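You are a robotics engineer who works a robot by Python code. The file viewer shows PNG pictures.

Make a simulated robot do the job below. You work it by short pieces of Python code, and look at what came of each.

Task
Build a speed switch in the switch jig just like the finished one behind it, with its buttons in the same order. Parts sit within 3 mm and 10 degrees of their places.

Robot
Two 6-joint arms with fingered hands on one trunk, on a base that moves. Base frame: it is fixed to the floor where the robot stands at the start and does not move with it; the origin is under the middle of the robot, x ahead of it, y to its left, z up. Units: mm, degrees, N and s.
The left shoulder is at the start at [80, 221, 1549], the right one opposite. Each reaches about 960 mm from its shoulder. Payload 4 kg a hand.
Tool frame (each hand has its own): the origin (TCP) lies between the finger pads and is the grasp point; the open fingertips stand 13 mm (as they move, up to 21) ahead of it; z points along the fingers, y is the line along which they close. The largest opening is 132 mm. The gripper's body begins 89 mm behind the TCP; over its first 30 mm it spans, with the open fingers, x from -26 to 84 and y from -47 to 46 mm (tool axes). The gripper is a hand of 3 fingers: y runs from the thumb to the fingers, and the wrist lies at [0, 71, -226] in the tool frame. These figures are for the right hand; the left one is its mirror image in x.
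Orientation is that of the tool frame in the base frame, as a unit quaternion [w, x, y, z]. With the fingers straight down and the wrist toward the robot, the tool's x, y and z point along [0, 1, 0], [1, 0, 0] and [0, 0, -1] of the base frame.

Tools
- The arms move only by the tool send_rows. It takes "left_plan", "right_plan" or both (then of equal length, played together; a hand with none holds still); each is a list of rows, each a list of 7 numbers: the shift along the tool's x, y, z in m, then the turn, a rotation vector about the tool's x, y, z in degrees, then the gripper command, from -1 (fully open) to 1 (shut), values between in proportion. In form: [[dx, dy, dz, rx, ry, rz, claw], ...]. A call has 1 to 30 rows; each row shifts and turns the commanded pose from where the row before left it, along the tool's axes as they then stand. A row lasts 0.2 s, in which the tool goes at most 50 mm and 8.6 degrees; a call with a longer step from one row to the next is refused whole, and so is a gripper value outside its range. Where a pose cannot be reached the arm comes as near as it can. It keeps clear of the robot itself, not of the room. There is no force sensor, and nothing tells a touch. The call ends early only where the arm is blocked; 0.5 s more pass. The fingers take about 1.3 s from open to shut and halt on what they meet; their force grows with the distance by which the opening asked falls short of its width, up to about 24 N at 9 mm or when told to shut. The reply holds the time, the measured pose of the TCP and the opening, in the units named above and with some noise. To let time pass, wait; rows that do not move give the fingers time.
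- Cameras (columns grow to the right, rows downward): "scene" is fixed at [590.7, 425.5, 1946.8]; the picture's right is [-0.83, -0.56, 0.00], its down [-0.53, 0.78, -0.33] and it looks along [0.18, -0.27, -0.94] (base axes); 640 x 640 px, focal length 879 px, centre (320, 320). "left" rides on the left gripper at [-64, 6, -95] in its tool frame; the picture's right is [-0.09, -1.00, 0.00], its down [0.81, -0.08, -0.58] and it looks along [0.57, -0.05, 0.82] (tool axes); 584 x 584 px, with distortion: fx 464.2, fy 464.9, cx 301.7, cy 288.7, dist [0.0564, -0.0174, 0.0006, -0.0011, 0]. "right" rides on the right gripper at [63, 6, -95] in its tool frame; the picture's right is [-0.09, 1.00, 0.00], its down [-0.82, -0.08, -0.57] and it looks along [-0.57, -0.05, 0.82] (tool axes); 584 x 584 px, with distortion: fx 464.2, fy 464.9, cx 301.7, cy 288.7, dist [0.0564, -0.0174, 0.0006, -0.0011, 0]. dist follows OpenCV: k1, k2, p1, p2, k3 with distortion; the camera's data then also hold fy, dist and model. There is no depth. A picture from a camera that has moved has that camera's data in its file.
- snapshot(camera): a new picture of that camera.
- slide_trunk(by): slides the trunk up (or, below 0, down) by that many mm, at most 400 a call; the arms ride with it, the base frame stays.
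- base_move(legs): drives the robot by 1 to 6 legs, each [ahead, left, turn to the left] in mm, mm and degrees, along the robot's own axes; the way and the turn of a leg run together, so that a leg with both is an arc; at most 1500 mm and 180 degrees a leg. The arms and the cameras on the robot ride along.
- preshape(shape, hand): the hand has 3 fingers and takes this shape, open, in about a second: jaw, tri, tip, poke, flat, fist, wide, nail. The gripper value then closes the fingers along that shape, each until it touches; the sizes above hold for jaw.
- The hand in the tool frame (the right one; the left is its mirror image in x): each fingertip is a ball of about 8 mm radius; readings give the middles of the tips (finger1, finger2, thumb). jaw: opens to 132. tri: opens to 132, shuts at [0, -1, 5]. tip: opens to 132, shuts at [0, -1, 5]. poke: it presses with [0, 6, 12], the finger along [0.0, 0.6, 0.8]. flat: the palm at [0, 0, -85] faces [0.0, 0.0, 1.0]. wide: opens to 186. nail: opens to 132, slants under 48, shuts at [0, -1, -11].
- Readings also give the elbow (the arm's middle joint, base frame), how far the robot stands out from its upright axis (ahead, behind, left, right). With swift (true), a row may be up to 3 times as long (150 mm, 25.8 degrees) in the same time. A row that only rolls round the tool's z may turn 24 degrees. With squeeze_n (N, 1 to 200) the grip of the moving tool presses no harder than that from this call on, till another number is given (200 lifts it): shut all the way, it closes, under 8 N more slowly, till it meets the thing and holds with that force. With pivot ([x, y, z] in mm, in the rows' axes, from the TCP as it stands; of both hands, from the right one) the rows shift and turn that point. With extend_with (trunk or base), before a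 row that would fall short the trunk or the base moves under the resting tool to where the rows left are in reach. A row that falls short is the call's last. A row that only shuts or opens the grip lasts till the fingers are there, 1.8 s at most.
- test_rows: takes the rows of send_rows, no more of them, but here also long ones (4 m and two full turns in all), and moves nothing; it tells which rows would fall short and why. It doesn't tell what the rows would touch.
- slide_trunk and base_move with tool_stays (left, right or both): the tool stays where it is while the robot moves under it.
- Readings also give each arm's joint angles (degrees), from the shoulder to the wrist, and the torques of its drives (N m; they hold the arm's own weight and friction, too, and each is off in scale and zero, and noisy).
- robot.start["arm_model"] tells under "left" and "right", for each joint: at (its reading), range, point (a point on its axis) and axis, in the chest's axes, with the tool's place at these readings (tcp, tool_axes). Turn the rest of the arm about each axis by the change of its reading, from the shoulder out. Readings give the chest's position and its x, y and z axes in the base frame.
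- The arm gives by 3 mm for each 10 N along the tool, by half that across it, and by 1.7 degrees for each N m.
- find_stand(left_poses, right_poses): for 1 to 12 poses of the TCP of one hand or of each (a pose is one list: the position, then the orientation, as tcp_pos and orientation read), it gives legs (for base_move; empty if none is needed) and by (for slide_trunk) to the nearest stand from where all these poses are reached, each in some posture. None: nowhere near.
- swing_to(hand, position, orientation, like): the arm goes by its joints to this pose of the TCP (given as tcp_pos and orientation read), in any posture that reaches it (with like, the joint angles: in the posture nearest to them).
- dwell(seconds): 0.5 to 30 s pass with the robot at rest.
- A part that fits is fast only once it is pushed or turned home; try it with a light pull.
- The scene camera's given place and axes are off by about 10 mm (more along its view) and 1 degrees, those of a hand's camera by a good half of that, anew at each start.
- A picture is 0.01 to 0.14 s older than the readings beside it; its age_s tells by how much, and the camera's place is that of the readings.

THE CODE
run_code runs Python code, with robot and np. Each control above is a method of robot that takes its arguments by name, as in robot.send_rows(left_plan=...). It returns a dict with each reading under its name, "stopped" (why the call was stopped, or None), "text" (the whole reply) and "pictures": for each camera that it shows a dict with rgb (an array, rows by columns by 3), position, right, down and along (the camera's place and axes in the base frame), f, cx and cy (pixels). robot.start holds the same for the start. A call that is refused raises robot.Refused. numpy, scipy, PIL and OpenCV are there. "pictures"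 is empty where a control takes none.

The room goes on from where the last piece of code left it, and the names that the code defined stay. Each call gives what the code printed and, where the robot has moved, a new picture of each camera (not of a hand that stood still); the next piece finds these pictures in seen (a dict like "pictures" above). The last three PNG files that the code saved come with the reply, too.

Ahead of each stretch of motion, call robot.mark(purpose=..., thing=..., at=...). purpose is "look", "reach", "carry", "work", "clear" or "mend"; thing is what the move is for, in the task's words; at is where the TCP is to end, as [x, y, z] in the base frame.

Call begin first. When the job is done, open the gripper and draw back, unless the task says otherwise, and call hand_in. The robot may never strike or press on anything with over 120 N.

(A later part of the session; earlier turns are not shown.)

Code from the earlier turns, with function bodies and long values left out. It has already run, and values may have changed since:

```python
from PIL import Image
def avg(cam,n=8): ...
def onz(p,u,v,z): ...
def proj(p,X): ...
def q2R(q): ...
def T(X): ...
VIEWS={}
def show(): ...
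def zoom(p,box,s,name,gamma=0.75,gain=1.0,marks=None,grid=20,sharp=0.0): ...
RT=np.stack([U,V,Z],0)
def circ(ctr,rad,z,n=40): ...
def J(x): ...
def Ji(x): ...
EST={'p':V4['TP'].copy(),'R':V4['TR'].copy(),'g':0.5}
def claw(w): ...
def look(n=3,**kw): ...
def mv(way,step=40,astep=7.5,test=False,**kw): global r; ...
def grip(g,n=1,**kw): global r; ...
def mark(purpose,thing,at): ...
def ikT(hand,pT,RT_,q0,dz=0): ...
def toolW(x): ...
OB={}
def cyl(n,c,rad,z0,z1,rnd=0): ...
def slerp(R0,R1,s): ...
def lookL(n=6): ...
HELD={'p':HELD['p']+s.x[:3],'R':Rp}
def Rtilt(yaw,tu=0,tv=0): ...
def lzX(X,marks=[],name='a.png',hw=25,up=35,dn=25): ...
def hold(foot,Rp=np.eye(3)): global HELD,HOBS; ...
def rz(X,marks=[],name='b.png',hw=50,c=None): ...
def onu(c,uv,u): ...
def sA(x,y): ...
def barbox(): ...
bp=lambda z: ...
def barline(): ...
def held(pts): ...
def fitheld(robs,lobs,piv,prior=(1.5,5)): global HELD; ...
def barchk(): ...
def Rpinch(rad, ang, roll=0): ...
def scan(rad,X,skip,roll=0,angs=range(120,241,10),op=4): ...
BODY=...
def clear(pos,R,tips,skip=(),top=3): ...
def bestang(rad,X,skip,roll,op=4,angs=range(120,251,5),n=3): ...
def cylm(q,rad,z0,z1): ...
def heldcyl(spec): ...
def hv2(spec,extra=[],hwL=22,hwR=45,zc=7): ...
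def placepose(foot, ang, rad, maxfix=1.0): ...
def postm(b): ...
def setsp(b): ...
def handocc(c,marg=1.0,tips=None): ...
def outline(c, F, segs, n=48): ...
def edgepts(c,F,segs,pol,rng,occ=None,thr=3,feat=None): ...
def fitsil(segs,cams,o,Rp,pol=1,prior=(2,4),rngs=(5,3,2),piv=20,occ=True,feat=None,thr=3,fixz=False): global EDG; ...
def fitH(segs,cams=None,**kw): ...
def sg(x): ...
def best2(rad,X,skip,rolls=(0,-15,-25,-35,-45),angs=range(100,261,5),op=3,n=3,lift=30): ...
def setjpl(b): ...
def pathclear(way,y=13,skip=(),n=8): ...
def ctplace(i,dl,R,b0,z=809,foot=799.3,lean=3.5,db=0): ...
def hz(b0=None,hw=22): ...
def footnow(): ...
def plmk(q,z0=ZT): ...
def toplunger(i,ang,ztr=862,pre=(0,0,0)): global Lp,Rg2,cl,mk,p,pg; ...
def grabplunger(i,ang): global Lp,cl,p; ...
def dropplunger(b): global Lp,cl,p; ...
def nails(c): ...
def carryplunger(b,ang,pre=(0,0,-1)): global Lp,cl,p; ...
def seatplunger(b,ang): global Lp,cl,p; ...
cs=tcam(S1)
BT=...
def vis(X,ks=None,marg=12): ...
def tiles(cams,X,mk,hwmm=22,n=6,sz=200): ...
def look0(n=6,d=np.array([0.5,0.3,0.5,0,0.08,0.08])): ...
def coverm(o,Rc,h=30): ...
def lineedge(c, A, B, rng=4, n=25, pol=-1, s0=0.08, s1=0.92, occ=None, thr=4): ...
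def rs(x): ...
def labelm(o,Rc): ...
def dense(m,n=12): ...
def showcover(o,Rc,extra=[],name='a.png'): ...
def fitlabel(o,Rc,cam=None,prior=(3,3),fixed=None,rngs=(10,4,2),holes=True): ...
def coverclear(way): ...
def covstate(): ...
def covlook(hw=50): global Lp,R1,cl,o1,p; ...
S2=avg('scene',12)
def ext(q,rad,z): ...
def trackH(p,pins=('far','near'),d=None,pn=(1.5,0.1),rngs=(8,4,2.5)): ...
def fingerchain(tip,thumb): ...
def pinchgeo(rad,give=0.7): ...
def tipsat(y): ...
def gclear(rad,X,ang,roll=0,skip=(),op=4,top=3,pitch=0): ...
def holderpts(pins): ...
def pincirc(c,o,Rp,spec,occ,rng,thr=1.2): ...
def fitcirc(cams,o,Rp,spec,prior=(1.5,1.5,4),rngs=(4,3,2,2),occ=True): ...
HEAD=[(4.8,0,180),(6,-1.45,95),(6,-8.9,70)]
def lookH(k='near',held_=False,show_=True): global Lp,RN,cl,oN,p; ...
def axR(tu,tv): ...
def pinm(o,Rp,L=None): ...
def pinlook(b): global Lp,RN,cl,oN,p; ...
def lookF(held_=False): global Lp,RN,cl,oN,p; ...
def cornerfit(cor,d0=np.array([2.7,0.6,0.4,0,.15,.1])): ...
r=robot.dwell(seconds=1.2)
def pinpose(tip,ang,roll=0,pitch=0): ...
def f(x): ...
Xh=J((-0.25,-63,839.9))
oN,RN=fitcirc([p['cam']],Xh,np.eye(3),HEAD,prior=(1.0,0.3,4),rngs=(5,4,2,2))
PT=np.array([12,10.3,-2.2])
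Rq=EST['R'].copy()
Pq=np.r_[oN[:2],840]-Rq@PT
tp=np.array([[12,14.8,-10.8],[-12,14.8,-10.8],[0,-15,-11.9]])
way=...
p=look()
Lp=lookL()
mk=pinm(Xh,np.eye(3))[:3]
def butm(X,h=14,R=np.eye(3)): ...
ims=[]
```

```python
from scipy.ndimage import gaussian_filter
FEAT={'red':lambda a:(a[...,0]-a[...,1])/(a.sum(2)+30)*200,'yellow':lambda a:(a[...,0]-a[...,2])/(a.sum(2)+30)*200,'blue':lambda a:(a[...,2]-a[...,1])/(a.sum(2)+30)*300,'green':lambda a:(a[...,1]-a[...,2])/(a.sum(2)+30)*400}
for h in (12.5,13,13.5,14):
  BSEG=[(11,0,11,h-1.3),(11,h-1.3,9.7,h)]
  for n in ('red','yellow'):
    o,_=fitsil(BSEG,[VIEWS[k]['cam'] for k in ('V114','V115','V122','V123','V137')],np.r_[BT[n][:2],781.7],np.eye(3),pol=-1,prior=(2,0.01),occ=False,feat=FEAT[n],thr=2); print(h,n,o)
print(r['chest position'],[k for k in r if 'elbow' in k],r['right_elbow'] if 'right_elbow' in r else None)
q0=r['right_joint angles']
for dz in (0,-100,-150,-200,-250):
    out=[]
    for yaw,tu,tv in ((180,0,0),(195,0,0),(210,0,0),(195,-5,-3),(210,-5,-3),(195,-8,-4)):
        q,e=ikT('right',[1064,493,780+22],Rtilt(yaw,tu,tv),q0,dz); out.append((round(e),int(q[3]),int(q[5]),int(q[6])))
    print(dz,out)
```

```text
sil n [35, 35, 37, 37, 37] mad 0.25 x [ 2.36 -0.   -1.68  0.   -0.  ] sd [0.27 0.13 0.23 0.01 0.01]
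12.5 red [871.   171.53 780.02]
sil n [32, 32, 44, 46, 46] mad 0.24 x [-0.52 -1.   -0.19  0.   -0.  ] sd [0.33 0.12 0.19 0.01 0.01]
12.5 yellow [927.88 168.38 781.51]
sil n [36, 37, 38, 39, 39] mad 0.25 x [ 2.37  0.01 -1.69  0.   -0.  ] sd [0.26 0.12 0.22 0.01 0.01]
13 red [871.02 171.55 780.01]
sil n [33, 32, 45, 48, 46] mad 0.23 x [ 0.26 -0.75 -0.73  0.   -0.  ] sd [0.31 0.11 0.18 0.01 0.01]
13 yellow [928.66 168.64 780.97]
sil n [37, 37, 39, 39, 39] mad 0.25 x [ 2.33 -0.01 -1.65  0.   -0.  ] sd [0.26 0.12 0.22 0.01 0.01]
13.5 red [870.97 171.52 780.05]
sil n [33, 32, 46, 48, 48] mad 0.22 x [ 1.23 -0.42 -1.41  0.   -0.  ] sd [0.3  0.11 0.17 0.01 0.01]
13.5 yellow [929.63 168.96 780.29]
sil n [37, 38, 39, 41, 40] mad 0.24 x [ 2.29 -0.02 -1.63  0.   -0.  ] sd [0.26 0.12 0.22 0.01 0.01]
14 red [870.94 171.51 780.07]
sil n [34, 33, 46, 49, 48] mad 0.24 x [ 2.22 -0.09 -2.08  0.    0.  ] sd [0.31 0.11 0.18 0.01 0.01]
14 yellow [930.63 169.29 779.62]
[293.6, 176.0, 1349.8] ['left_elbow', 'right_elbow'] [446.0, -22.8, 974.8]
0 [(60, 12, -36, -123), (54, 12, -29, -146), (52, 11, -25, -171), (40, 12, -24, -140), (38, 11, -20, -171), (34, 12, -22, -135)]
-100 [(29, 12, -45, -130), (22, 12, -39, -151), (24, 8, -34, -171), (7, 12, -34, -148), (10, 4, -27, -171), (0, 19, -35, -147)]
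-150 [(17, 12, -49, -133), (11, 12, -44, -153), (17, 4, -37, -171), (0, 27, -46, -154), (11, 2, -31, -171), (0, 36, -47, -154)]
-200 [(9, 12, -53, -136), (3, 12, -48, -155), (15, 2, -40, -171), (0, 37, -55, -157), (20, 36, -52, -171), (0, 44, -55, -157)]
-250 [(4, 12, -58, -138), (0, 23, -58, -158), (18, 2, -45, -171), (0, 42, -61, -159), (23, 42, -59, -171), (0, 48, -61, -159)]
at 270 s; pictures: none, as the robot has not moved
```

```python
print(r['text'][:1800])
PL=T(r['left_tcp_pos']); RL=RT@q2R(r['left_orientation'])
for dz in (0,-120,-160,-200):
    print('dz',dz,'left',[x.round(0) for x in ikT('left',PL,RL,r['left_joint angles'],dz)])
    for nm,pos,R in [('jig-42',J((0,-42,845)),Rtilt(180)),('jig42',J((0,42,845)),Rtilt(180)),('jig42hi',J((0,42,920)),Rtilt(180)),('red',[870,171.5,790],Rtilt(160)),('yellow',[929,169,790],Rtilt(160)),('green',[989,391,790],Rtilt(180)),('blue',[1064,493,790],Rtilt(195,-4,-2)),('bluehi',[1060,490,830],Rtilt(195,-4,-2))]:
        q,e=ikT('right',pos,R,q0,dz); print('   ',nm,q.round(0),round(e,1))
```

```text
time: 270.0
left_tcp_pos: [879.7, 400.5, 875.4]
left_orientation: [-0.277, -0.532, 0.766, -0.232]
left_grip_width: 132.1
left_shape: jaw
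left_fingertips: [[-12.0, 74.0, 4.0], [11.0, 74.5, 5.8], [0.1, -74.9, 4.0]]
left_joint angles: [7.7, 26.2, 0.0, 71.9, 55.8, -80.8, 157.6]
left_joint torques: [0.54, 17.08, -1.27, 8.71, 0.68, 0.31, 0.0]
left_elbow: [520.6, 465.9, 1028.7]
right_tcp_pos: [792.1, 14.6, 835.8]
right_orientation: [0.024, -0.049, 0.995, 0.084]
right_grip_width: 13.1
right_shape: nail
right_fingertips: [[12.3, 15.4, -10.6], [-12.4, 14.9, -10.7], [-0.1, -14.9, -11.9]]
right_joint angles: [-1.6, 0.7, 0.0, 111.7, -32.8, -109.4, -95.0]
right_joint torques: [3.99, 7.6, 1.69, 3.43, -0.78, 0.51, 0.3]
right_elbow: [446.0, -22.8, 974.8]
right joints allow a turn about the tool's z of: [10.0, -80.0]
trunk travel left (down, up): [-601.0, 239.0]
robot x, y, heading: [291.3, 175.5, 9.6]
stands out: [704.0, 290.0, 357.0, 322.0]
chest position: [293.6, 176.0, 1349.8]
chest axes: [[0.9853, 0.1708, -0.0021], [-0.1708, 0.9853, -0.0006], [0.002, 0.001, 1.0]]
dz 0 left [array([  8.,  27.,   0.,  70.,  56., -80., 157.]), np.float64(0.0)]
    jig-42 [  -7.   -7.    0.  119.  -21.  -78. -149.] 0.0
    jig42 [ -18.    1.    0.  111.  -27.  -82. -140.] 0.0
    jig42hi [ -18.    6.    0.  119.  -27.  -93. -145.] 0.0
    red [  11.    6.    0.   96.  -23.  -69. -143.] 0.0
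    yellow [  13.   15.    0.   84.  -23.  -66. -144.] 0.0
    green [  -4.   39.    0.   46.  -25.  -52. -140.] 0.0
    blue [  -7.   57.    0.   12.  -28.  -25. -141.] 48.2
    bluehi [  -7.   60.    0.   12.  -25.  -29. -144.] 28.8
dz -120 left [array([  8.,  30.,   0.,  85.,  55., -91., 172.]), np.float64(0.0)]
    jig-42 [  -7.    3.    0.  132.  -21.  -99. -157.] 0.0
    jig42 [ -18.    9.    0.  123.  -27. -100. -149.] 0.0
    jig42hi [ -18.   18.    0.  128.  -29. -112. -155.] 0.0
    red [  11.   11.    0.  110.  -22.  -87. -151.] 0.0
    yellow [  13.   19.    0.   99.  -21.  -83. -151.] 0.0
    green [  -4.   39.    0.   67.  -20.  -71. -149.] 0.0
    blue [  -7.   66.    0.   12.  -20.  -36. -150.] 8.1
    bluehi [  -7.   62.    0.   27.  -16.  -48. -155.] 0.0
dz -160 left [array([  8.,  33.,   0.,  85.,  57., -93., 172.]), np.float64(18.0)]
    jig-42 [  -7.    7.    0.  135.  -21. -106. -160.] 0.0
    jig42 [ -18.   14.    0.  126.  -28. -106. -152.] 0.0
    jig42hi [ -18.   22.    0.  129.  -30. -115. -158.] 10.8
    red [  11.   14.    0.  114.  -22.  -93. -153.] 0.0
    yellow [  13.   21.    0.  103.  -21.  -89. -153.] 0.0
    green [  -4.   40.    0.   71.  -20.  -76. -151.] 0.0
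    blue [  -7.   66.    0.   20.  -18.  -44. -153.] 0.0
    bluehi [  -7.   61.    0.   36.  -15.  -55. -158.] 0.0
dz -200 left [array([  9.,  37.,   0.,  84.,  58., -96., 172.]), np.float64(37.0)]
    jig-42 [  -7.   13.    0.  137.  -22. -113. -163.] 0.0
    jig42 [ -18.   19.    0.  128.  -29. -112. -155.] 0.0
    jig42hi [ -18.   25.    0.  130.  -32. -115. -160.] 34.9
    red [  11.   18.    0.  117.  -22.  -99. -155.] 0.0
    yellow [  13.   25.    0.  105.  -21.  -95. -155.] 0.0
    green [  -4.   42.    0.   74.  -19.  -81. -153.] 0.0
    blue [  -7.   63.    0.   32.  -15.  -53. -157.] 0.0
    bluehi [  -7.   62.    0.   41.  -14.  -61. -159.] 0.0
at 270 s; pictures: none, as the robot has not moved
```

```python
print('legs',onz(cs,414,370,0),onz(cs,248,506,0),'stool feet',onz(cs,447,355,0),onz(cs,545,457,0),'table edge',onz(cs,228,490,781.7),onz(cs,529,250,781.7))
ctr=T([291.3,175.5,0]); print('robot',ctr)
hd=np.radians(26.0); fw=np.array([np.cos(hd),np.sin(hd),0]); lf=np.array([-fw[1],fw[0],0])
for z in (200,300,400):
    print(z,[np.array([(onz(cs,*px,z)-ctr)@fw,(onz(cs,*px,z)-ctr)@lf]).round() for px in [(388,620),(440,490),(470,457),(510,452),(630,492)]])
for X in (onz(cs,414,370,0),onz(cs,248,506,0),onz(cs,447,355,0),onz(cs,545,457,0)): print(np.array([(X-ctr)@fw,(X-ctr)@lf]).round())
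for d in (60,80,100):
    sh=fw*d
    print('fwd',d,'left',[x.round(0) for x in ikT('left',PL-sh,RL,r['left_joint angles'])])
    for nm,pos,R in [('jig-42',J((0,-42,845)),Rtilt(180)),('jig42',J((0,42,845)),Rtilt(180)),('jig42hi',J((0,42,920)),Rtilt(180)),('red',[870,171.5,790],Rtilt(160)),('yellow',[929,169,790],Rtilt(160)),('green',[989,391,790],Rtilt(180)),('blue',[1064,493,781],Rtilt(185,0,0)),('blue',[1064,493,797],Rtilt(185,0,0))]:
        q,e=ikT('right',np.array(pos)-sh,R,q0); print('   ',nm,q.round(0),round(e,1))
```

```text
legs [744.94  77.37  -0.  ] [741.2  561.71   0.  ] stool feet [723.92  -5.37   0.  ] [409.76 -16.08  -0.  ] table edge [652.85 577.15 781.7 ] [652.76  32.59 781.7 ]
robot [229.9  250.61   0.  ]
200 [array([235., 149.]), array([ 239., -116.]), array([ 210., -202.]), array([ 141., -245.]), array([-101., -270.])]
300 [array([241., 153.]), array([244., -98.]), array([ 217., -179.]), array([ 152., -219.]), array([ -76., -243.])]
400 [array([246., 156.]), array([250., -80.]), array([ 224., -155.]), array([ 163., -193.]), array([ -52., -215.])]
[ 387. -381.]
[596.  55.]
[ 332. -447.]
[  45. -319.]
fwd 60 left [array([  9.,  17.,   0.,  85.,  56., -84., 160.]), np.float64(0.0)]
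    jig-42 [  -8.  -16.    0.  128.  -22.  -78. -147.] 0.0
    jig42 [ -21.   -7.    0.  120.  -28.  -84. -137.] 0.0
    jig42hi [ -21.   -3.    0.  129.  -28.  -96. -144.] 0.0
    red [  13.   -3.    0.  106.  -22.  -70. -145.] 0.0
    yellow [  15.    6.    0.   96.  -21.  -68. -147.] 0.0
    green [  -5.   26.    0.   68.  -22.  -60. -144.] 0.0
    blue [  -8.   56.    0.   12.  -33.  -35. -129.] 19.3
    blue [  -8.   57.    0.   12.  -32.  -37. -130.] 13.0
fwd 80 left [array([  9.,  14.,   0.,  89.,  56., -85., 161.]), np.float64(0.0)]
    jig-42 [  -9.  -19.    0.  130.  -22.  -78. -146.] 0.0
    jig42 [ -22.  -10.    0.  123.  -29.  -84. -136.] 0.0
    jig42hi [ -22.   -5.    0.  132.  -29.  -96. -143.] 0.0
    red [  14.   -6.    0.  109.  -22.  -70. -146.] 0.0
    yellow [  16.    3.    0.  100.  -21.  -68. -148.] 0.0
    green [  -5.   23.    0.   73.  -22.  -62. -144.] 0.0
    blue [  -9.   56.    0.   12.  -33.  -36. -129.] 4.2
    blue [  -9.   52.    0.   22.  -29.  -42. -134.] 0.0
fwd 100 left [array([ 10.,  11.,   0.,  93.,  56., -86., 162.]), np.float64(0.0)]
    jig-42 [ -10.  -23.    0.  133.  -23.  -77. -145.] 0.0
    jig42 [ -24.  -13.    0.  125.  -30.  -85. -134.] 0.0
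    jig42hi [ -24.   -8.    0.  134.  -30.  -97. -141.] 0.0
    red [  14.   -9.    0.  112.  -21.  -69. -147.] 0.0
    yellow [  17.    0.    0.  103.  -20.  -68. -149.] 0.0
    green [  -5.   19.    0.   78.  -22.  -64. -145.] 0.0
    blue [  -9.   45.    0.   34.  -27.  -46. -136.] 0.0
    blue [  -9.   43.    0.   39.  -25.  -50. -139.] 0.0
at 270 s; pictures: none, as the robot has not moved
```

```python
print('wall/floor',onz(cs,112,392,0),onz(cs,452,143,0),'table back',onz(cs,40,248,781.7),onz(cs,330,46,781.7))
print([ (u,float(OB['wall'](np.array([[u,490,850.]]))[0])) for u in (1100,)])
ks=['V1','V2','V47','V61','V62','V86','V100']
BSEG=[(11,0,11,12),(11,12,9.7,13.3)]
for n,ks in (('blue',['V1','V2','V47','V61','V62','V86','V100']),('green',['V1','V2','V47','V61','V101','V102','V142','V145']),('red',['V1','V2','V114','V122','V137']),('yellow',['V1','V2','V122','V137'])):
    o,_=fitsil(BSEG,[VIEWS[k]['cam'] for k in ks],np.r_[BT[n][:2],781.7],np.eye(3),pol=-1,prior=(2,0.01),occ=False,feat=FEAT[n],thr=2,fixz=True); print(n,o,'scene',onz(cs,*proj(cs,o+[0,0,13.3]),795)); BT[n]=np.r_[o[:2],795.0]
for d in (100,130):
  for roll in (-20,-30):
    for ang in (120,135,150):
        c_,pos,R=gclear(11,BT['blue']-[0,0,2.6],ang,roll,('table',),op=5); q,e=ikT('right',pos-fw*d,R,q0)
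        print(d,roll,ang,c_[:1],round(e,1),q.round(0))
for ang in (150,165,180):
    c_,pos,R=gclear(11,J((0,-42,848)),ang,-30,('jpls-42',),op=4); q,e=ikT('right',pos-fw*120+[0,0,20],R,q0); print('jig',ang,c_,round(e,1),q.round(0))
```

```text
wall/floor [1141.85  646.66    0.  ] [1132.61 -387.12    0.  ] table back [1103.74  578.84  781.7 ] [1105.84   33.12  781.7 ]
[(1100, 8.0)]
sil n [26, 28, 32, 30, 30, 32, 34] mad 0.49 x [-0.62 -0.87 -0.01  0.   -0.  ] sd [0.18 0.12 0.01 0.01 0.01]
blue [1063.17  492.9   781.69] scene [1063.17  492.9   795.  ]
sil n [24, 28, 47, 32, 32, 39, 0, 0] mad 0.73 x [ 0.59 -0.6  -0.06  0.   -0.  ] sd [0.08 0.1  0.08 0.01 0.01]
green [988.98 391.02 781.64] scene [988.95 391.03 795.  ]
sil n [17, 22, 37, 39, 39] mad 0.49 x [ 0.7  -0.74 -0.    0.   -0.  ] sd [0.08 0.05 0.01 0.01 0.01]
red [869.34 170.79 781.7 ] scene [869.34 170.79 795.  ]
sil n [20, 25, 47, 48] mad 0.50 x [-0.47 -0.9  -0.01  0.   -0.  ] sd [0.11 0.06 0.01 0.01 0.01]
yellow [927.93 168.48 781.69] scene [927.93 168.48 795.  ]
100 -20 120 [(20.5, 'wall')] 6.1 [-12.  56.   0.  12. -39. -73. -43.]
100 -20 135 [(8.5, 'wall')] 0.0 [-11.  47.   0.  28. -39. -70. -61.]
100 -20 150 [(-7.0, 'wall')] 0.0 [ -9.  42.   0.  38. -35. -64. -77.]
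100 -30 120 [(20.9, 'wall')] 0.0 [-12.  41.   0.  38. -40. -75. -43.]
100 -30 135 [(11.7, 'wall')] 0.0 [-10.  36.   0.  47. -38. -68. -59.]
100 -30 150 [(-4.7, 'wall')] 0.0 [ -8.  34.   0.  51. -32. -59. -77.]
130 -20 120 [(20.5, 'wall')] 0.0 [-12.  42.   0.  38. -37. -84. -50.]
130 -20 135 [(8.5, 'wall')] 0.0 [-11.  37.   0.  47. -37. -77. -65.]
130 -20 150 [(-7.0, 'wall')] 0.0 [-10.  34.   0.  52. -34. -70. -81.]
130 -30 120 [(20.9, 'wall')] 0.0 [-13.  33.   0.  52. -39. -81. -47.]
130 -30 135 [(11.7, 'wall')] 0.0 [-11.  30.   0.  58. -37. -72. -62.]
130 -30 150 [(-4.7, 'wall')] 0.0 [ -8.  28.   0.  61. -31. -63. -79.]
jig 150 [(5.3, 'jpls-14'), (6.1, 'cover'), (8.3, 'jpin-63')] 0.0 [ -5. -34.   0. 139. -26. -75. -89.]
jig 165 [(6.1, 'cover'), (6.9, 'jpls-14'), (12.2, 'jpin-63')] 0.0 [   4.  -34.    0.  139.  -13.  -68. -113.]
jig 180 [(6.1, 'cover'), (7.6, 'jpls-14'), (12.9, 'jplb-42')] 0.0 [  12.  -31.    0.  137.    3.  -67. -137.]
at 270 s; pictures: none, as the robot has not moved
```

```python
for n in BT: cyl('b'+n,BT[n][:2].copy(),11,781.7,795)
yB=pinchgeo(11)[0]; gB=claw(2*(yB+5.5)-15.2); print(yB,gB)
c_,posG,RG=gclear(11,BT['blue']-[0,0,2.7],130,-30,('bblue',),op=5.5); print(c_,posG)
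P0,R0=EST['p'].copy(),EST['R'].copy()
mv([(P0+[0,0,-2],R0,claw(13),2)])
P0=EST['p'].copy()
way=[(P0+[0,0,22],R0,claw(13),22),(P0+[12,12,90],slerp(R0,RG,0.6),gB,40)]
print(pathclear(way,y=22)); 
mark('clear','pin',way[-1][0])
mv(way,squeeze_n=6)
mark('reach','blue button',posG)
r=robot.base_move(legs=[[100,0,0]],tool_stays='left'); show(); print(r['text'][:900])
```

```text
16.888435441068694 0.5518655926948881
[(-0.6, 'table'), (17.4, 'wall'), (33.7, 'bgreen')] [1072.41  498.7   785.19]
t 270.5 stop None uvz [754.85 238.22 835.5 ] yaw 95.9 zdir [ -0.57   9.96 -56.43] w 13.1 [[12.4, 15.1, -11.4], [-12.4, 14.9, -10.7], [-0.1, -14.9, -11.9]] q [-1.7, 0.7, 0.0, 111.6, -32.7, -109.3, -94.9] tq [3.95, 6.78, 0.93, 2.43, -0.92, 0.6, 0.28] chest [293.4, 176.0, 1349.8]
[(0.9, 'jpin-63'), (18.1, 'jpls-42')]
t 271.8 stop None uvz [766.48 251.13 922.  ] yaw 96.4 zdir [ 12.98  15.72 -53.55] w 29.4 [[12.0, 23.1, -11.7], [-12.3, 23.0, -10.9], [0.7, -23.5, -12.1]] q [-3.5, -0.8, 0.0, 127.3, -34.4, -110.2, -92.0] tq [3.18, 8.52, 1.97, 5.81, -0.57, 0.55, 0.26] chest [293.4, 174.5, 1349.0]
t 275.8 stop stopped in leg 1: the robot was blocked (the scanner: something stands in the base's way); the commanded pose is now the measured one uvz [817.41 274.66 922.3 ] yaw 96.4 zdir [ 12.84  15.79 -53.56] w 29.4 [[12.0, 23.1, -11.7], [-12.3, 23.0, -10.9], [0.7, -23.5, -12.1]] q [-3.4, -0.8, 0.0, 127.2, -34.3, -110.2, -92.0] tq [3.26, 9.65, 1.69, 5.06, -0.64, 0.59, 0.27] chest [348.6, 185.0, 1349.8]
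time: 275.8
left_tcp_pos: [880.6, 400.2, 875.4]
left_orientation: [-0.277, -0.532, 0.766, -0.232]
left_grip_width: 132.1
left_shape: jaw
left_fingertips: [[-12.0, 74.0, 4.0], [11.0, 74.5, 5.8], [0.1, -74.9, 4.0]]
left_joint angles: [8.5, 17.2, 0.0, 85.5, 55.5, -84.1, 160.9]
left_joint torques: [0.65, 13.52, -0.82, 9.6, 0.72, 0.25, 0.13]
left_elbow: [527.3, 463.3, 1001.2]
right_tcp_pos: [861.7, 32.7, 922.3]
right_orientation: [0.153, -0.041, 0.983, 0.096]
right_grip_width: 29.4
right_shape: nail
right_fingertips: [[12.0, 23.1, -11.7], [-12.3, 23.0, -10.9], [0.7, -23.5, -12.1]]
right_joint angles: [-3.4, -0.8, 0.0, 127.2, -34.3, -110.2, -92.0]
right_joint torques: [3.26, 9.65, 1.69, 5.06, -0.64, 0.59, 0.27]
right_elbow: [492.9, -10.6, 972.6]
trunk travel left (down, up): [-602.0, 238.0]
robot x, y, heading: [346.1, 181.4, 10.0]
stands out: [649.0, 290.0, 355.0, 322.0]
chest position: [348.
at 276 s; pictures: scene, right
```

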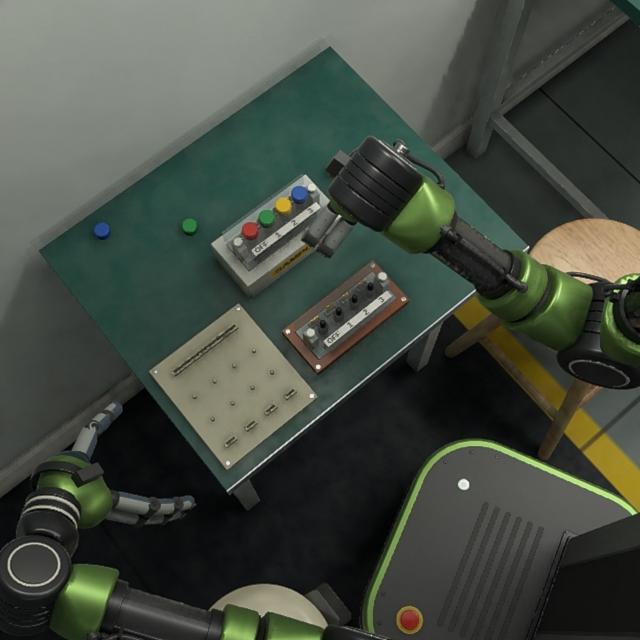

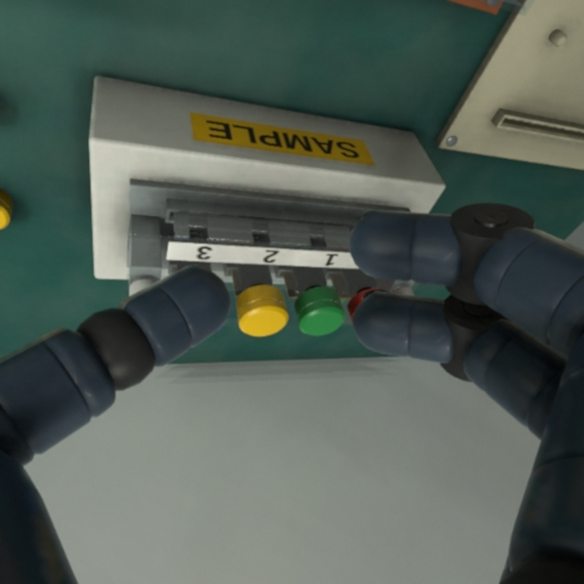

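```python
print(r['text'][900:])
S3=avg('scene',8); d=np.abs(S3['rgb']-S2['rgb']).mean(2)
a=zoom(S2,(180,520,460,640),2.2,None,gamma=0.5,grid=20); b=zoom(S3,(180,520,460,640),2.2,None,gamma=0.5,grid=20); Image.fromarray(np.vstack([a,b])).save('a.png')
print('chair diff',d[588:640,230:350].mean(),'stool diff',d[225:270,540:630].mean())
p=look0(d=np.array([1,0.3,0.7,0,.1,.1])); Lp=lookL(); cl=Lp['cam']
q0=r['right_joint angles']
for dz in (0,-50):
  for roll in (-30,-35,-40,-45):
    for ang in (130,138,145):
        c_,pos,R=gclear(11,BT['blue']-[0,0,2.7],ang,roll,('bblue',),op=5.5); q,e=ikT('right',pos,R,q0,dz)
        print(dz,roll,ang,c_[:2],round(e,1),q.round(0))
```

```text
6, 185.0, 1349.8]
chest axes: [[0.9853, 0.1708, -0.0022], [-0.1708, 0.9853, -0.0001], [0.0022, 0.0005, 1.0]]
stopped in leg 1: the robot was blocked (the scanner: something stands in the base's way); the commanded pose is now the measured one
chair diff 14.673266114672366 stool diff 2.3650960219478736
V147 (readings) vs aim [49.82 25.56 -2.53] [ 0.33  0.52 -0.08]
L track 530 mad 0.25 [ 1.41 -1.    1.39  0.25  0.25 -0.19]
0 -30 130 [(-0.6, 'table'), (17.4, 'wall')] 8.3 [-10.  55.   0.  12. -44. -58. -43.]
0 -30 138 [(-0.6, 'table'), (8.1, 'wall')] 2.7 [ -9.  55.   0.  12. -43. -52. -51.]
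0 -30 145 [(-0.6, 'table'), (0.4, 'wall')] 0.0 [ -8.  52.   0.  18. -40. -50. -61.]
0 -35 130 [(-0.5, 'table'), (18.9, 'wall')] 0.0 [-10.  50.   0.  20. -44. -57. -42.]
0 -35 138 [(-0.5, 'table'), (9.4, 'wall')] 0.0 [ -9.  45.   0.  29. -41. -54. -54.]
0 -35 145 [(-0.5, 'table'), (1.5, 'wall')] 0.0 [ -8.  44.   0.  32. -37. -50. -63.]
0 -40 130 [(-0.4, 'table'), (20.2, 'wall')] 0.0 [-10.  43.   0.  32. -44. -57. -42.]
0 -40 138 [(-0.4, 'table'), (9.7, 'bgreen')] 0.0 [ -8.  40.   0.  37. -40. -52. -52.]
0 -40 145 [(-0.4, 'table'), (2.4, 'wall')] 0.0 [ -7.  39.   0.  38. -36. -48. -62.]
0 -45 130 [(-0.2, 'table'), (20.2, 'bgreen')] 0.0 [-10.  39.   0.  38. -45. -54. -39.]
0 -45 138 [(-0.2, 'table'), (6.0, 'bgreen')] 0.0 [ -8.  37.   0.  41. -41. -49. -50.]
0 -45 145 [(-2.7, 'bgreen'), (-0.2, 'table')] 0.0 [ -6.  36.   0.  42. -36. -44. -60.]
-50 -30 130 [(-0.6, 'table'), (17.4, 'wall')] 0.0 [-10.  48.   0.  35. -39. -70. -55.]
-50 -30 138 [(-0.6, 'table'), (8.1, 'wall')] 0.0 [ -9.  45.   0.  39. -36. -66. -64.]
-50 -30 145 [(-0.6, 'table'), (0.4, 'wall')] 0.0 [ -8.  44.   0.  42. -34. -63. -72.]
-50 -35 130 [(-0.5, 'table'), (18.9, 'wall')] 0.0 [-10.  43.   0.  43. -39. -69. -54.]
-50 -35 138 [(-0.5, 'table'), (9.4, 'wall')] 0.0 [ -9.  41.   0.  46. -36. -64. -63.]
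-50 -35 145 [(-0.5, 'table'), (1.5, 'wall')] 0.0 [ -8.  40.   0.  48. -32. -60. -71.]
-50 -40 130 [(-0.4, 'table'), (20.2, 'wall')] 0.0 [-10.  39.   0.  48. -39. -66. -51.]
-50 -40 138 [(-0.4, 'table'), (9.7, 'bgreen')] 0.0 [ -8.  37.   0.  51. -36. -61. -61.]
-50 -40 145 [(-0.4, 'table'), (2.4, 'wall')] 0.0 [ -7.  36.   0.  53. -31. -57. -69.]
-50 -45 130 [(-0.2, 'table'), (20.2, 'bgreen')] 0.0 [-10.  35.   0.  52. -40. -63. -48.]
-50 -45 138 [(-0.2, 'table'), (6.0, 'bgreen')] 0.0 [ -8.  34.   0.  55. -36. -57. -58.]
-50 -45 145 [(-2.7, 'bgreen'), (-0.2, 'table')] 0.0 [ -6.  33.   0.  56. -31. -53. -67.]
at 276 s; pictures: a.png
```

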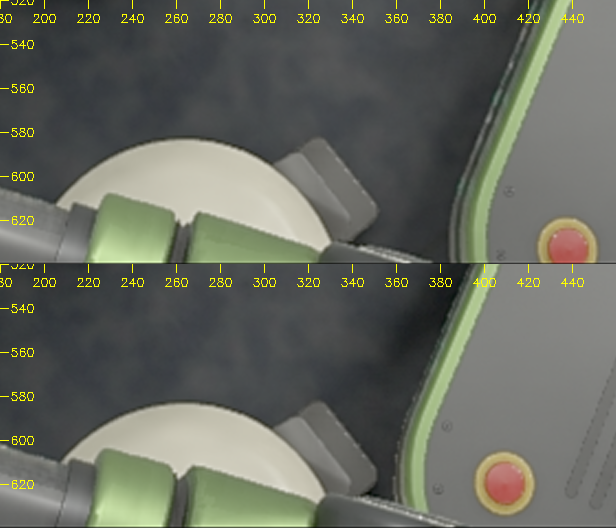

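```python
c_,posG,RG=gclear(11,BT['blue']-[0,0,2.7],133,-38,('bblue',),op=5.5); print(c_,ikT('right',posG,RG,q0)[0].round())
P0,R0=EST['p'].copy(),EST['R'].copy()
way=[(np.array([930,370,925.]),slerp(R0,RG,0.6),gB,45),(posG+[-35,-25,85],RG,gB,45),(posG+[-5,-4,35],RG,gB,35),(posG+[0,0,18],RG,gB,12)]
print(pathclear(way,y=22.5)); mv(way,test=True)
```

```text
[(-0.5, 'table'), (16.1, 'wall'), (19.1, 'bgreen')] [-10.  44.   0.  31. -42. -56. -47.]
[(25.4, 'sample'), (10.3, 'sample'), (21.0, 'wall'), (9.6, 'bblue')]
12 every row is in reach
right fingertips at the last pose, as now bent (base frame): [[1150.0, 196.0, 814.0], [1169.0, 197.0, 828.0], [1169.0, 151.0, 812.0]]
at 276 s; pictures: scene
```

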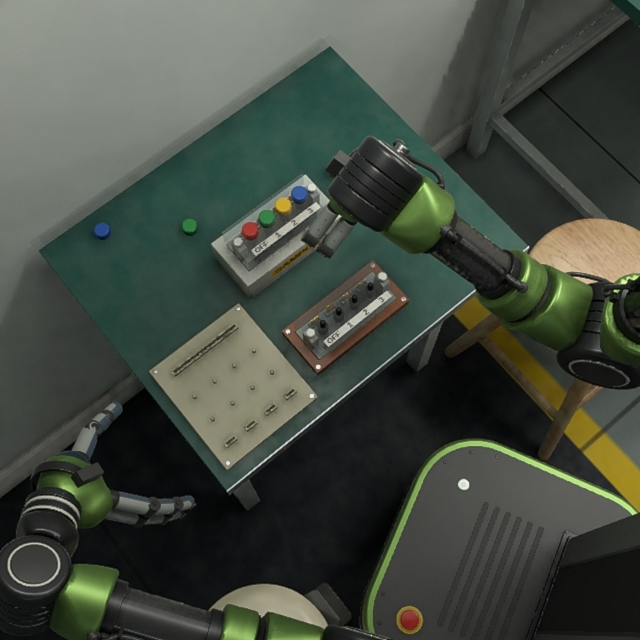

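```python
way=[(np.array([990,425,930.]),slerp(R0,RG,0.6),gB,45),(posG+[-22,-15,80],RG,gB,45),(posG+[-4,-3,35],RG,gB,35),(posG+[0,0,18],RG,gB,12)]
print(pathclear(way,y=22.5)); print(BODY.min(0),BODY.max(0))
wr=posG+RG@[0,71,-226]; print('wrist',wr,'mid',[ (s,round(float(OB['sample']((posG+RG@(np.array([0,71,-226.])*s))[None])[0]))) for s in (0.5,0.75,1)])
mv(way)
def butlook(n,d=np.array([1,0.3,0.7,0,.1,.1]),fixz=False):
    global p,oB
    p=look0(d=d); y,m,n_=pinchgeo(11)
    oB,_=fitsil(BSEG,[p['cam']],np.r_[BT[n][:2],781.7],np.eye(3),pol=-1,prior=(4,0.01),rngs=(14,7,3,2),feat=FEAT[n],thr=2,fixz=fixz)
    print('button foot',oB,'pinch centre - foot',EST['p']+EST['R']@m-oB)
    rz(oB+[0,0,7],[circ(oB,11,oB[2]),circ(oB,11,oB[2]+12),circ(oB,9.7,oB[2]+13.3)],hw=90)
butlook('blue')
```

```text
[(26.7, 'sample'), (26.0, 'sample'), (20.0, 'wall'), (9.6, 'bblue')]
[-20. -35. -92.] [ 80.  35. -86.]
wrist [939.67 464.87 979.61] mid [(0.5, 139), (0.75, 118), (1, 125)]
t 279.0 stop None uvz [1073.16  499.42  808.7 ] yaw 101.6 zdir [ 25.66  24.35 -45.08] w 29.4 [[12.0, 23.1, -11.7], [-12.3, 23.0, -10.9], [0.7, -23.5, -12.1]] q [-9.6, 39.3, 0.0, 43.6, -39.6, -61.7, -52.5] tq [4.06, 21.62, 1.24, 6.22, -0.69, 0.72, 0.33] chest [349.5, 186.2, 1349.2]
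V148 (readings) vs aim [ 0.58 -0.61  3.44] [-0.12 -0.15  0.13]
sil n [67] mad 0.02 x [ 3.39 -1.27 -1.89  0.   -0.  ] sd [0.2  0.11 0.17 0.01 0.01]
button foot [1066.56  491.63  779.81] pinch centre - foot [-2.8   0.65 33.92]
at 279 s; pictures: scene, right, b.png
```

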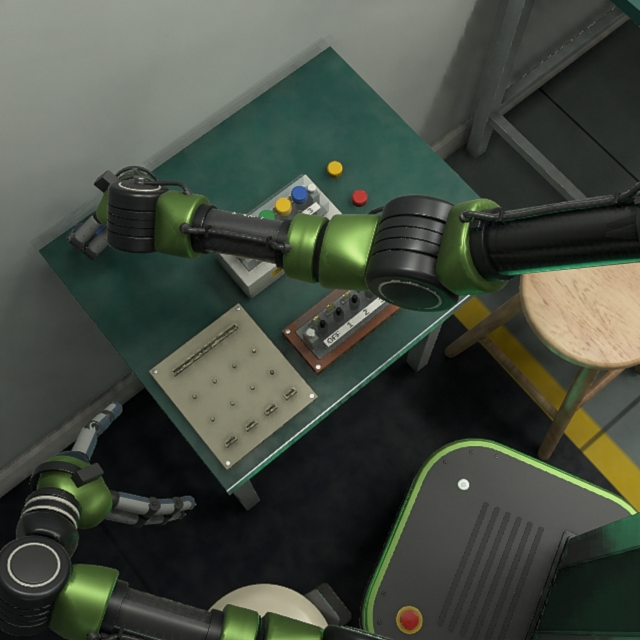

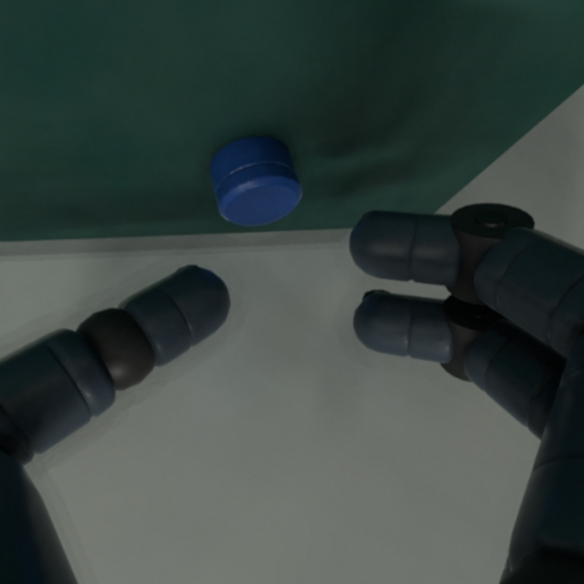

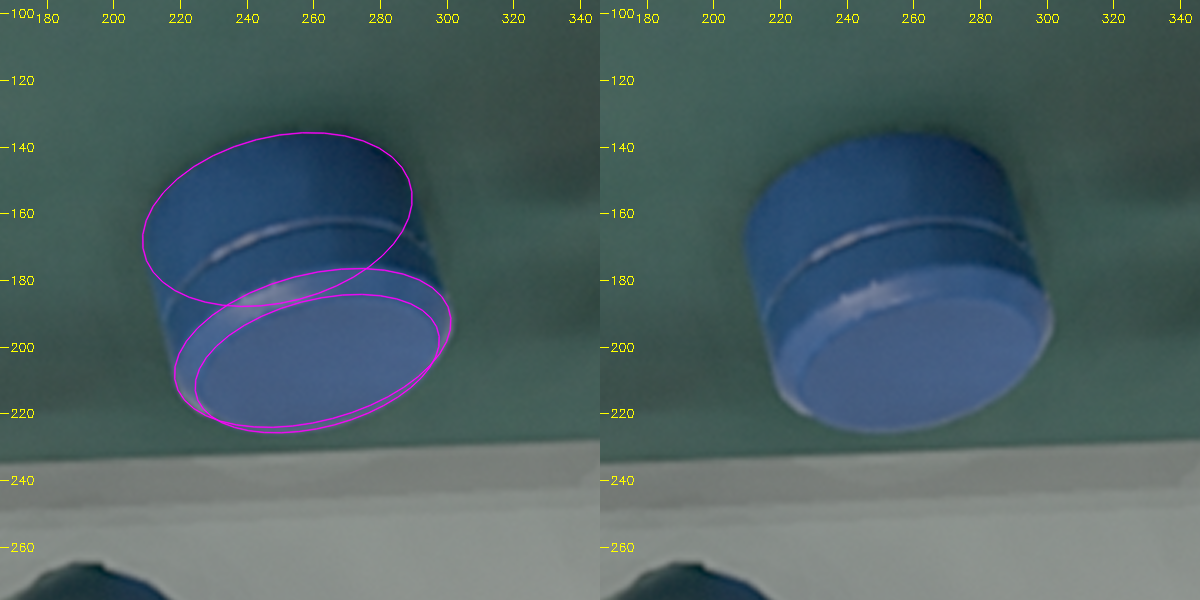

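```python
y,m,n_=pinchgeo(11); dlt=oB+[0,0,10.6]-(EST['p']+EST['R']@m); print(dlt); BT['blue'][:2]=oB[:2]
P0=EST['p'].copy()
mv([(P0+dlt*[1,1,0.45],EST['R'],gB,12),(P0+dlt+[0,0,4],EST['R'],gB,5)])
butlook('blue')
```

```text
[  2.8   -0.65 -23.32]
t 280.6 stop None uvz [1075.41  499.56  788.6 ] yaw 101.7 zdir [ 25.64  24.37 -45.08] w 29.4 [[12.0, 23.1, -11.7], [-12.3, 23.0, -10.9], [0.7, -23.5, -12.1]] q [-9.4, 42.0, 0.0, 35.2, -41.7, -57.3, -48.4] tq [3.32, 21.71, 0.86, 5.33, -0.55, 0.51, 0.19] chest [349.6, 186.2, 1349.2]
V149 (readings) vs aim [1.85 1.41 0.03] [-0.07  0.02 -0.02]
sil n [81] mad 0.02 x [ 1.54  1.23 -1.65  0.   -0.  ] sd [0.17 0.09 0.1  0.01 0.01]
button foot [1068.1   492.86  780.05] pinch centre - foot [ 0.31  0.19 14.4 ]
at 281 s; pictures: scene, right, b.png
```

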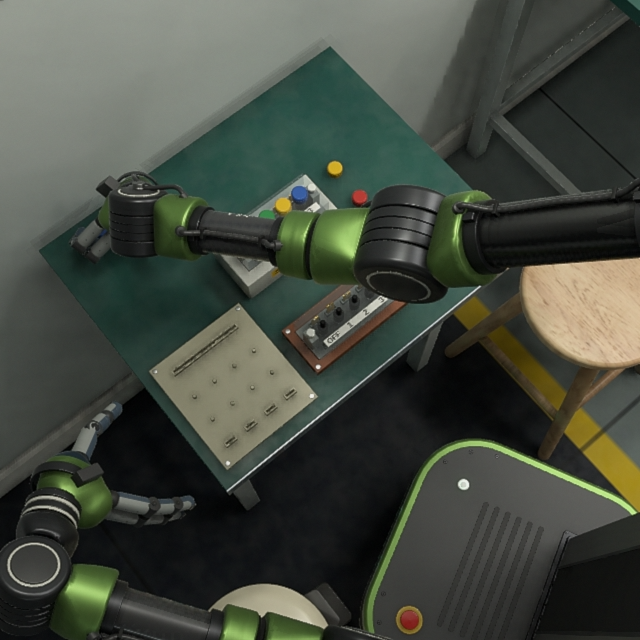

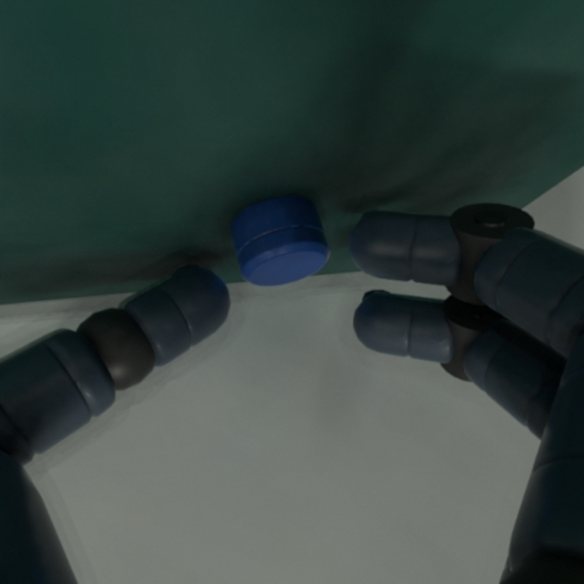

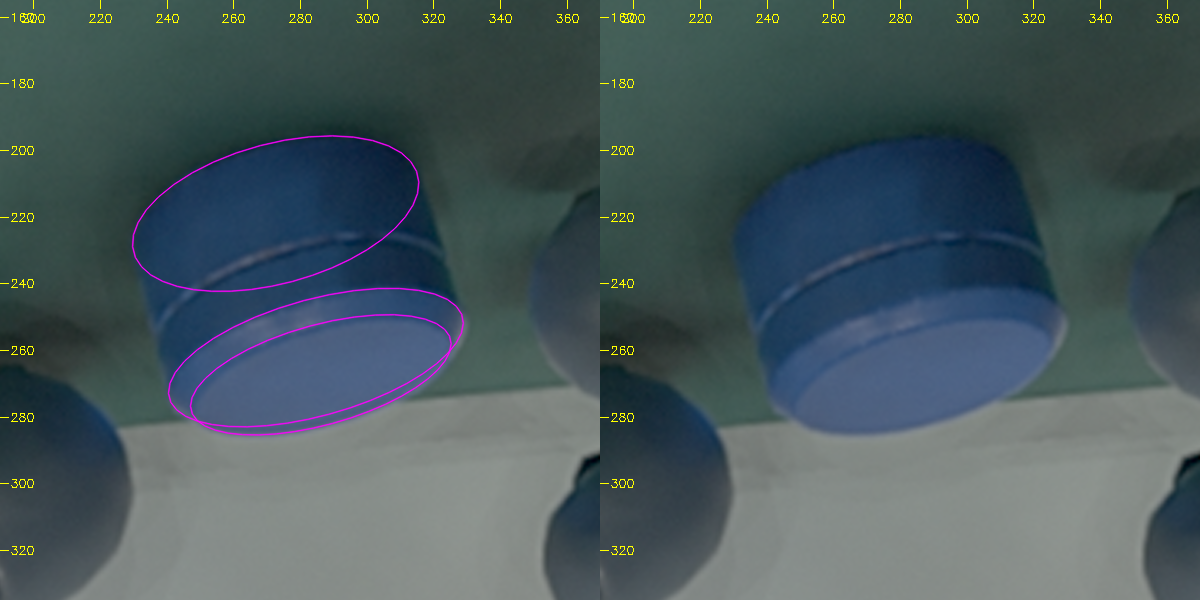

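```python
BT['blue'][:2]=oB[:2]
mv([(EST['p']+[-0.2,-0.1,-4.2],EST['R'],gB,2.2)])
butlook('blue')
```

```text
t 281.5 stop None uvz [1076.73  499.32  786.9 ] yaw 101.7 zdir [ 25.64  24.37 -45.08] w 29.5 [[12.0, 23.1, -11.7], [-12.3, 23.0, -10.9], [0.7, -23.5, -12.1]] q [-9.3, 42.3, 0.0, 34.1, -42.2, -56.6, -47.8] tq [1.94, 18.72, 1.7, 5.06, -0.51, 0.11, 0.15] chest [349.2, 186.2, 1349.3]
V150 (readings) vs aim [-1.21 -0.12  0.47] [ 0.03 -0.02  0.09]
sil n [82] mad 0.02 x [-1.59  0.86 -3.37  0.   -0.  ] sd [0.17 0.09 0.1  0.01 0.01]
button foot [1066.5   493.72  778.33] pinch centre - foot [ 0.51 -0.91 12.39]
at 282 s; pictures: scene, b.png
```

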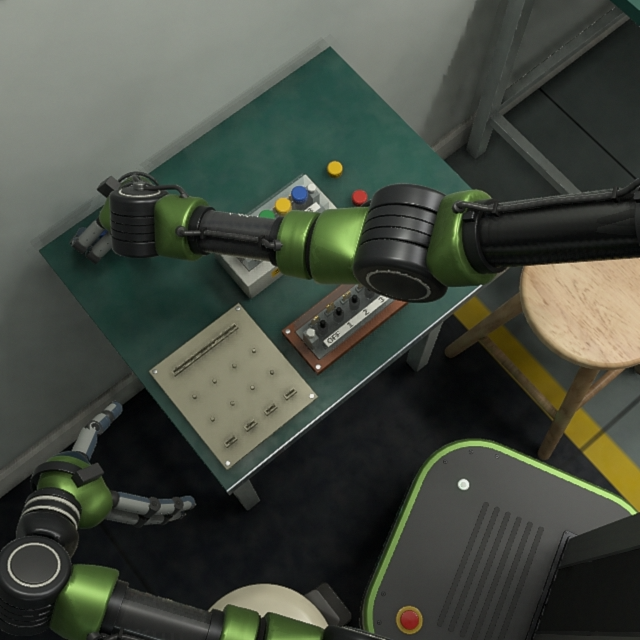

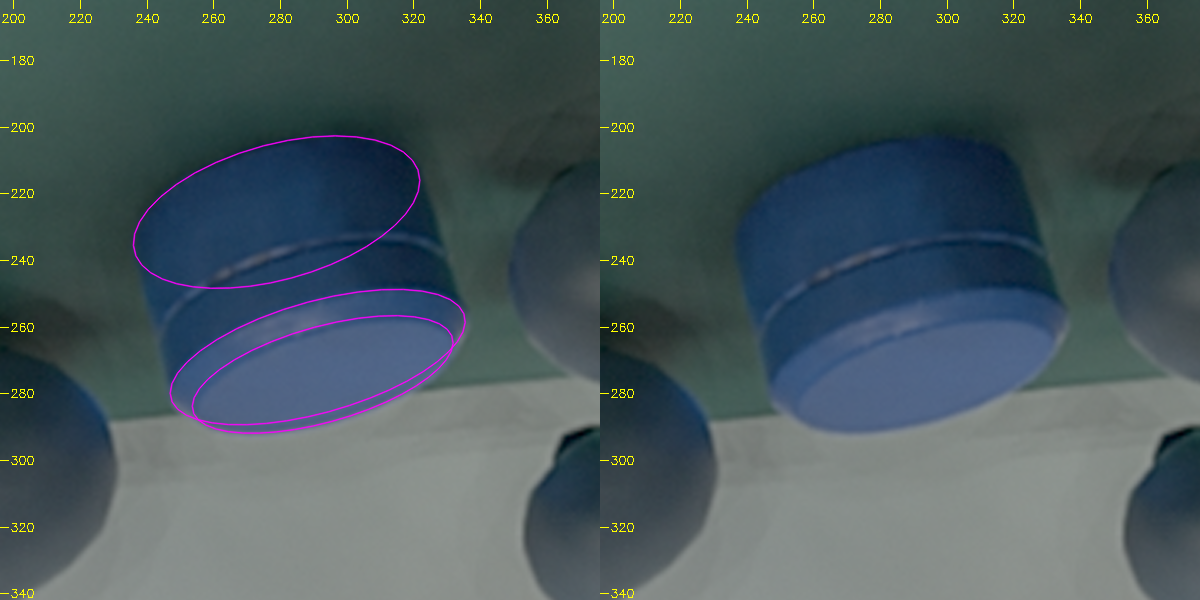

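```python
BT['blue'][:2]=oB[:2]; zfoot=oB[2]
grip(1,squeeze_n=6)
p=look0(d=np.array([1,0.3,0.7,0,.1,.1]))
y,m,n_=pinchgeo(11)
oB,RB=fitsil(BSEG,[p['cam']],EST['p']+EST['R']@m-[0,0,11.8],np.eye(3),pol=-1,prior=(3,3),rngs=(10,6,3,2),feat=FEAT['blue'],thr=2,piv=10)
print(oB,np.degrees(RB[:2,2]),'pinch centre - foot',EST['p']+EST['R']@m-oB)
def butm(o,R): return [np.array(k)@R.T+o for k in (circ((0,0),11,0),circ((0,0),11,12),circ((0,0),9.6,13.4))]
rz(oB+[0,0,7],butm(oB,RB),hw=90)
```

```text
t 282.7 stop None uvz [1076.89  499.47  785.5 ] yaw 101.6 zdir [ 25.68  24.28 -45.11] w 14.1 [[11.4, 16.5, -10.6], [-11.0, 9.4, -11.0], [0.2, -17.8, -12.1]] q [-9.4, 42.3, 0.0, 34.1, -42.1, -56.6, -47.8] tq [2.82, 20.89, 1.2, 5.71, -0.72, 0.42, 0.31] chest [349.5, 186.3, 1349.2]
V151 (readings) vs aim [-0.61 -0.33  0.71] [ 0.03 -0.05 -0.2 ]
sil n [55] mad 0.05 x [ 0.14 -0.04  1.04  0.19  0.1 ] sd [0.3  0.17 0.16 0.47 0.47]
[1066.49  492.5   780.65] [ 0.1  -0.19] pinch centre - foot [-0.12  0.01 10.76]
at 283 s; pictures: scene, right, b.png
```

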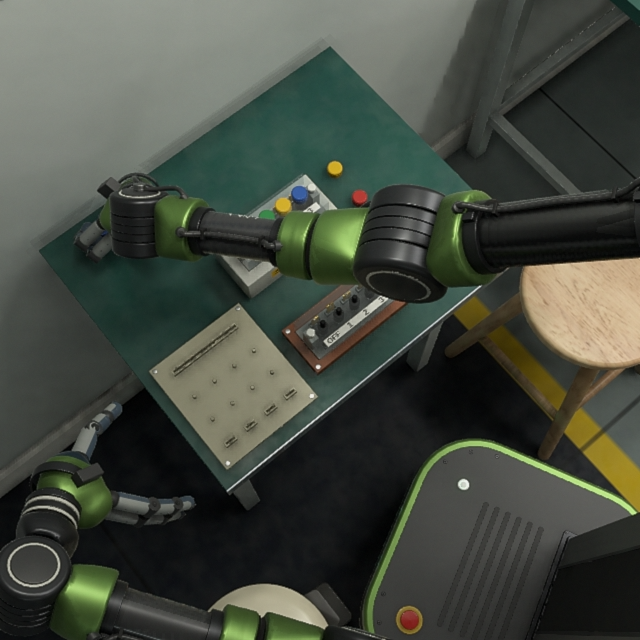

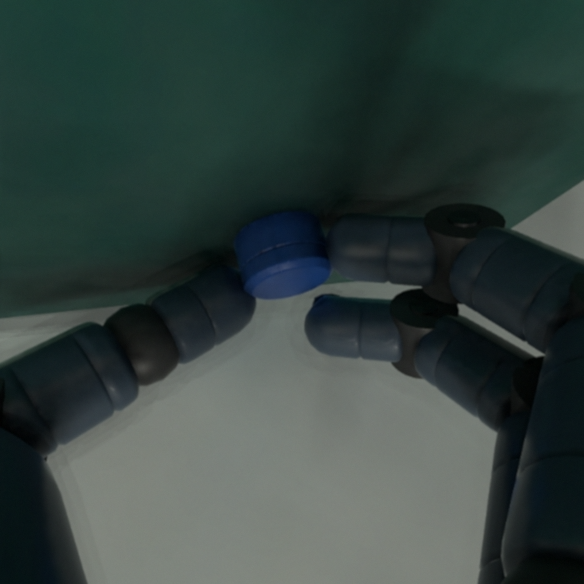

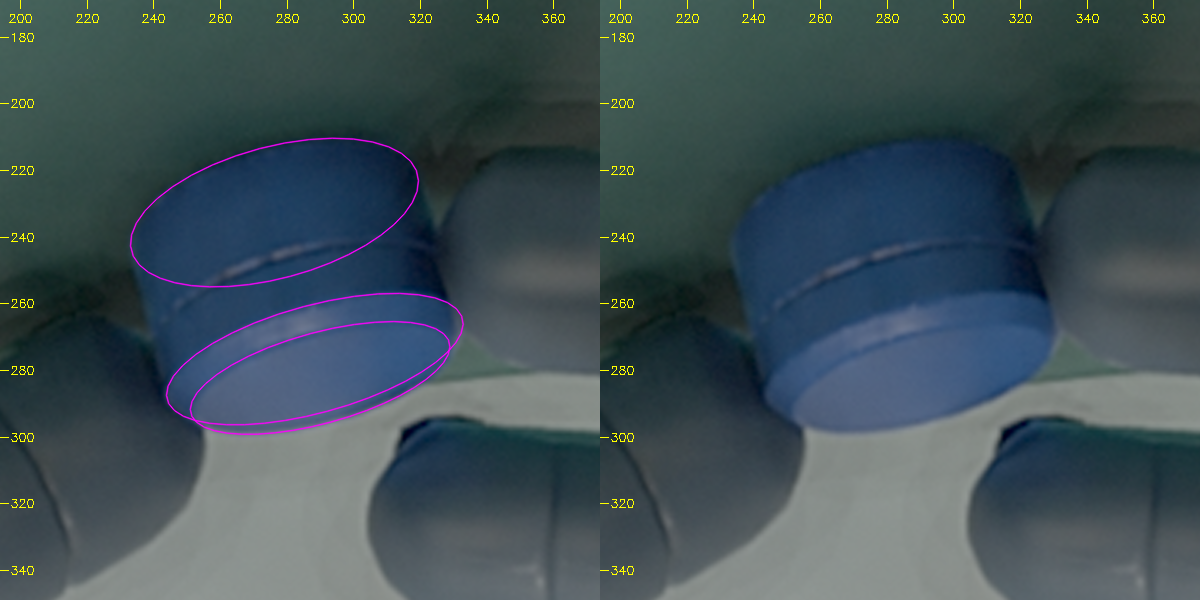

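```python
hold(oB,RB); del OB['bblue']
mark('carry','blue button',J((0,-42,845)))
mv([(EST['p']+[0,0,8],EST['R'],1,4),(EST['p']+[-5,-4,40],EST['R'],1,16)],squeeze_n=6)
def heldbut(n,cams=None,prior=(1.5,4),rngs=(8,5,3,2)):
    global oB,RB
    oB,RB=fitsil(BSEG,cams or [p['cam']],held([0,0,0]),EST['R']@HELD['R'],pol=-1,prior=prior,rngs=rngs,feat=FEAT[n],thr=2,piv=10); hold(oB,RB)
    print('foot',Ji(oB),'tilt',np.degrees(RB[:2,2]),'tool',HELD['p'])
print(HELD['p']); p=look0(d=np.array([1,0.3,0.7,0,.1,.1])); heldbut('blue'); rz(oB+[0,0,7],butm(oB,RB),hw=90)
```

```text
t 285.2 stop None uvz [1070.53  495.93  822.9 ] yaw 101.6 zdir [ 25.77  24.3  -45.04] w 11.9 [[11.4, 16.5, -10.6], [-12.3, 5.5, -11.8], [0.1, -16.5, -12.3]] q [-9.4, 37.1, 0.0, 50.0, -38.2, -64.9, -55.6] tq [3.04, 20.45, 1.9, 6.08, -0.76, 0.55, 0.26] chest [349.6, 186.2, 1349.2]
[12.16 -2.66 -3.03]
V152 (readings) vs aim [-0.45  0.21 -3.34] [0.08 0.   0.03]
sil n [54] mad 0.03 x [ 1.15  0.95 -0.24 -0.83 -1.63] sd [0.3  0.17 0.16 0.47 0.48]
foot [323.73 182.95 817.06] tilt [-1.53  0.57] tool [10.98 -2.68 -1.86]
at 285 s; pictures: scene, right, b.png
```

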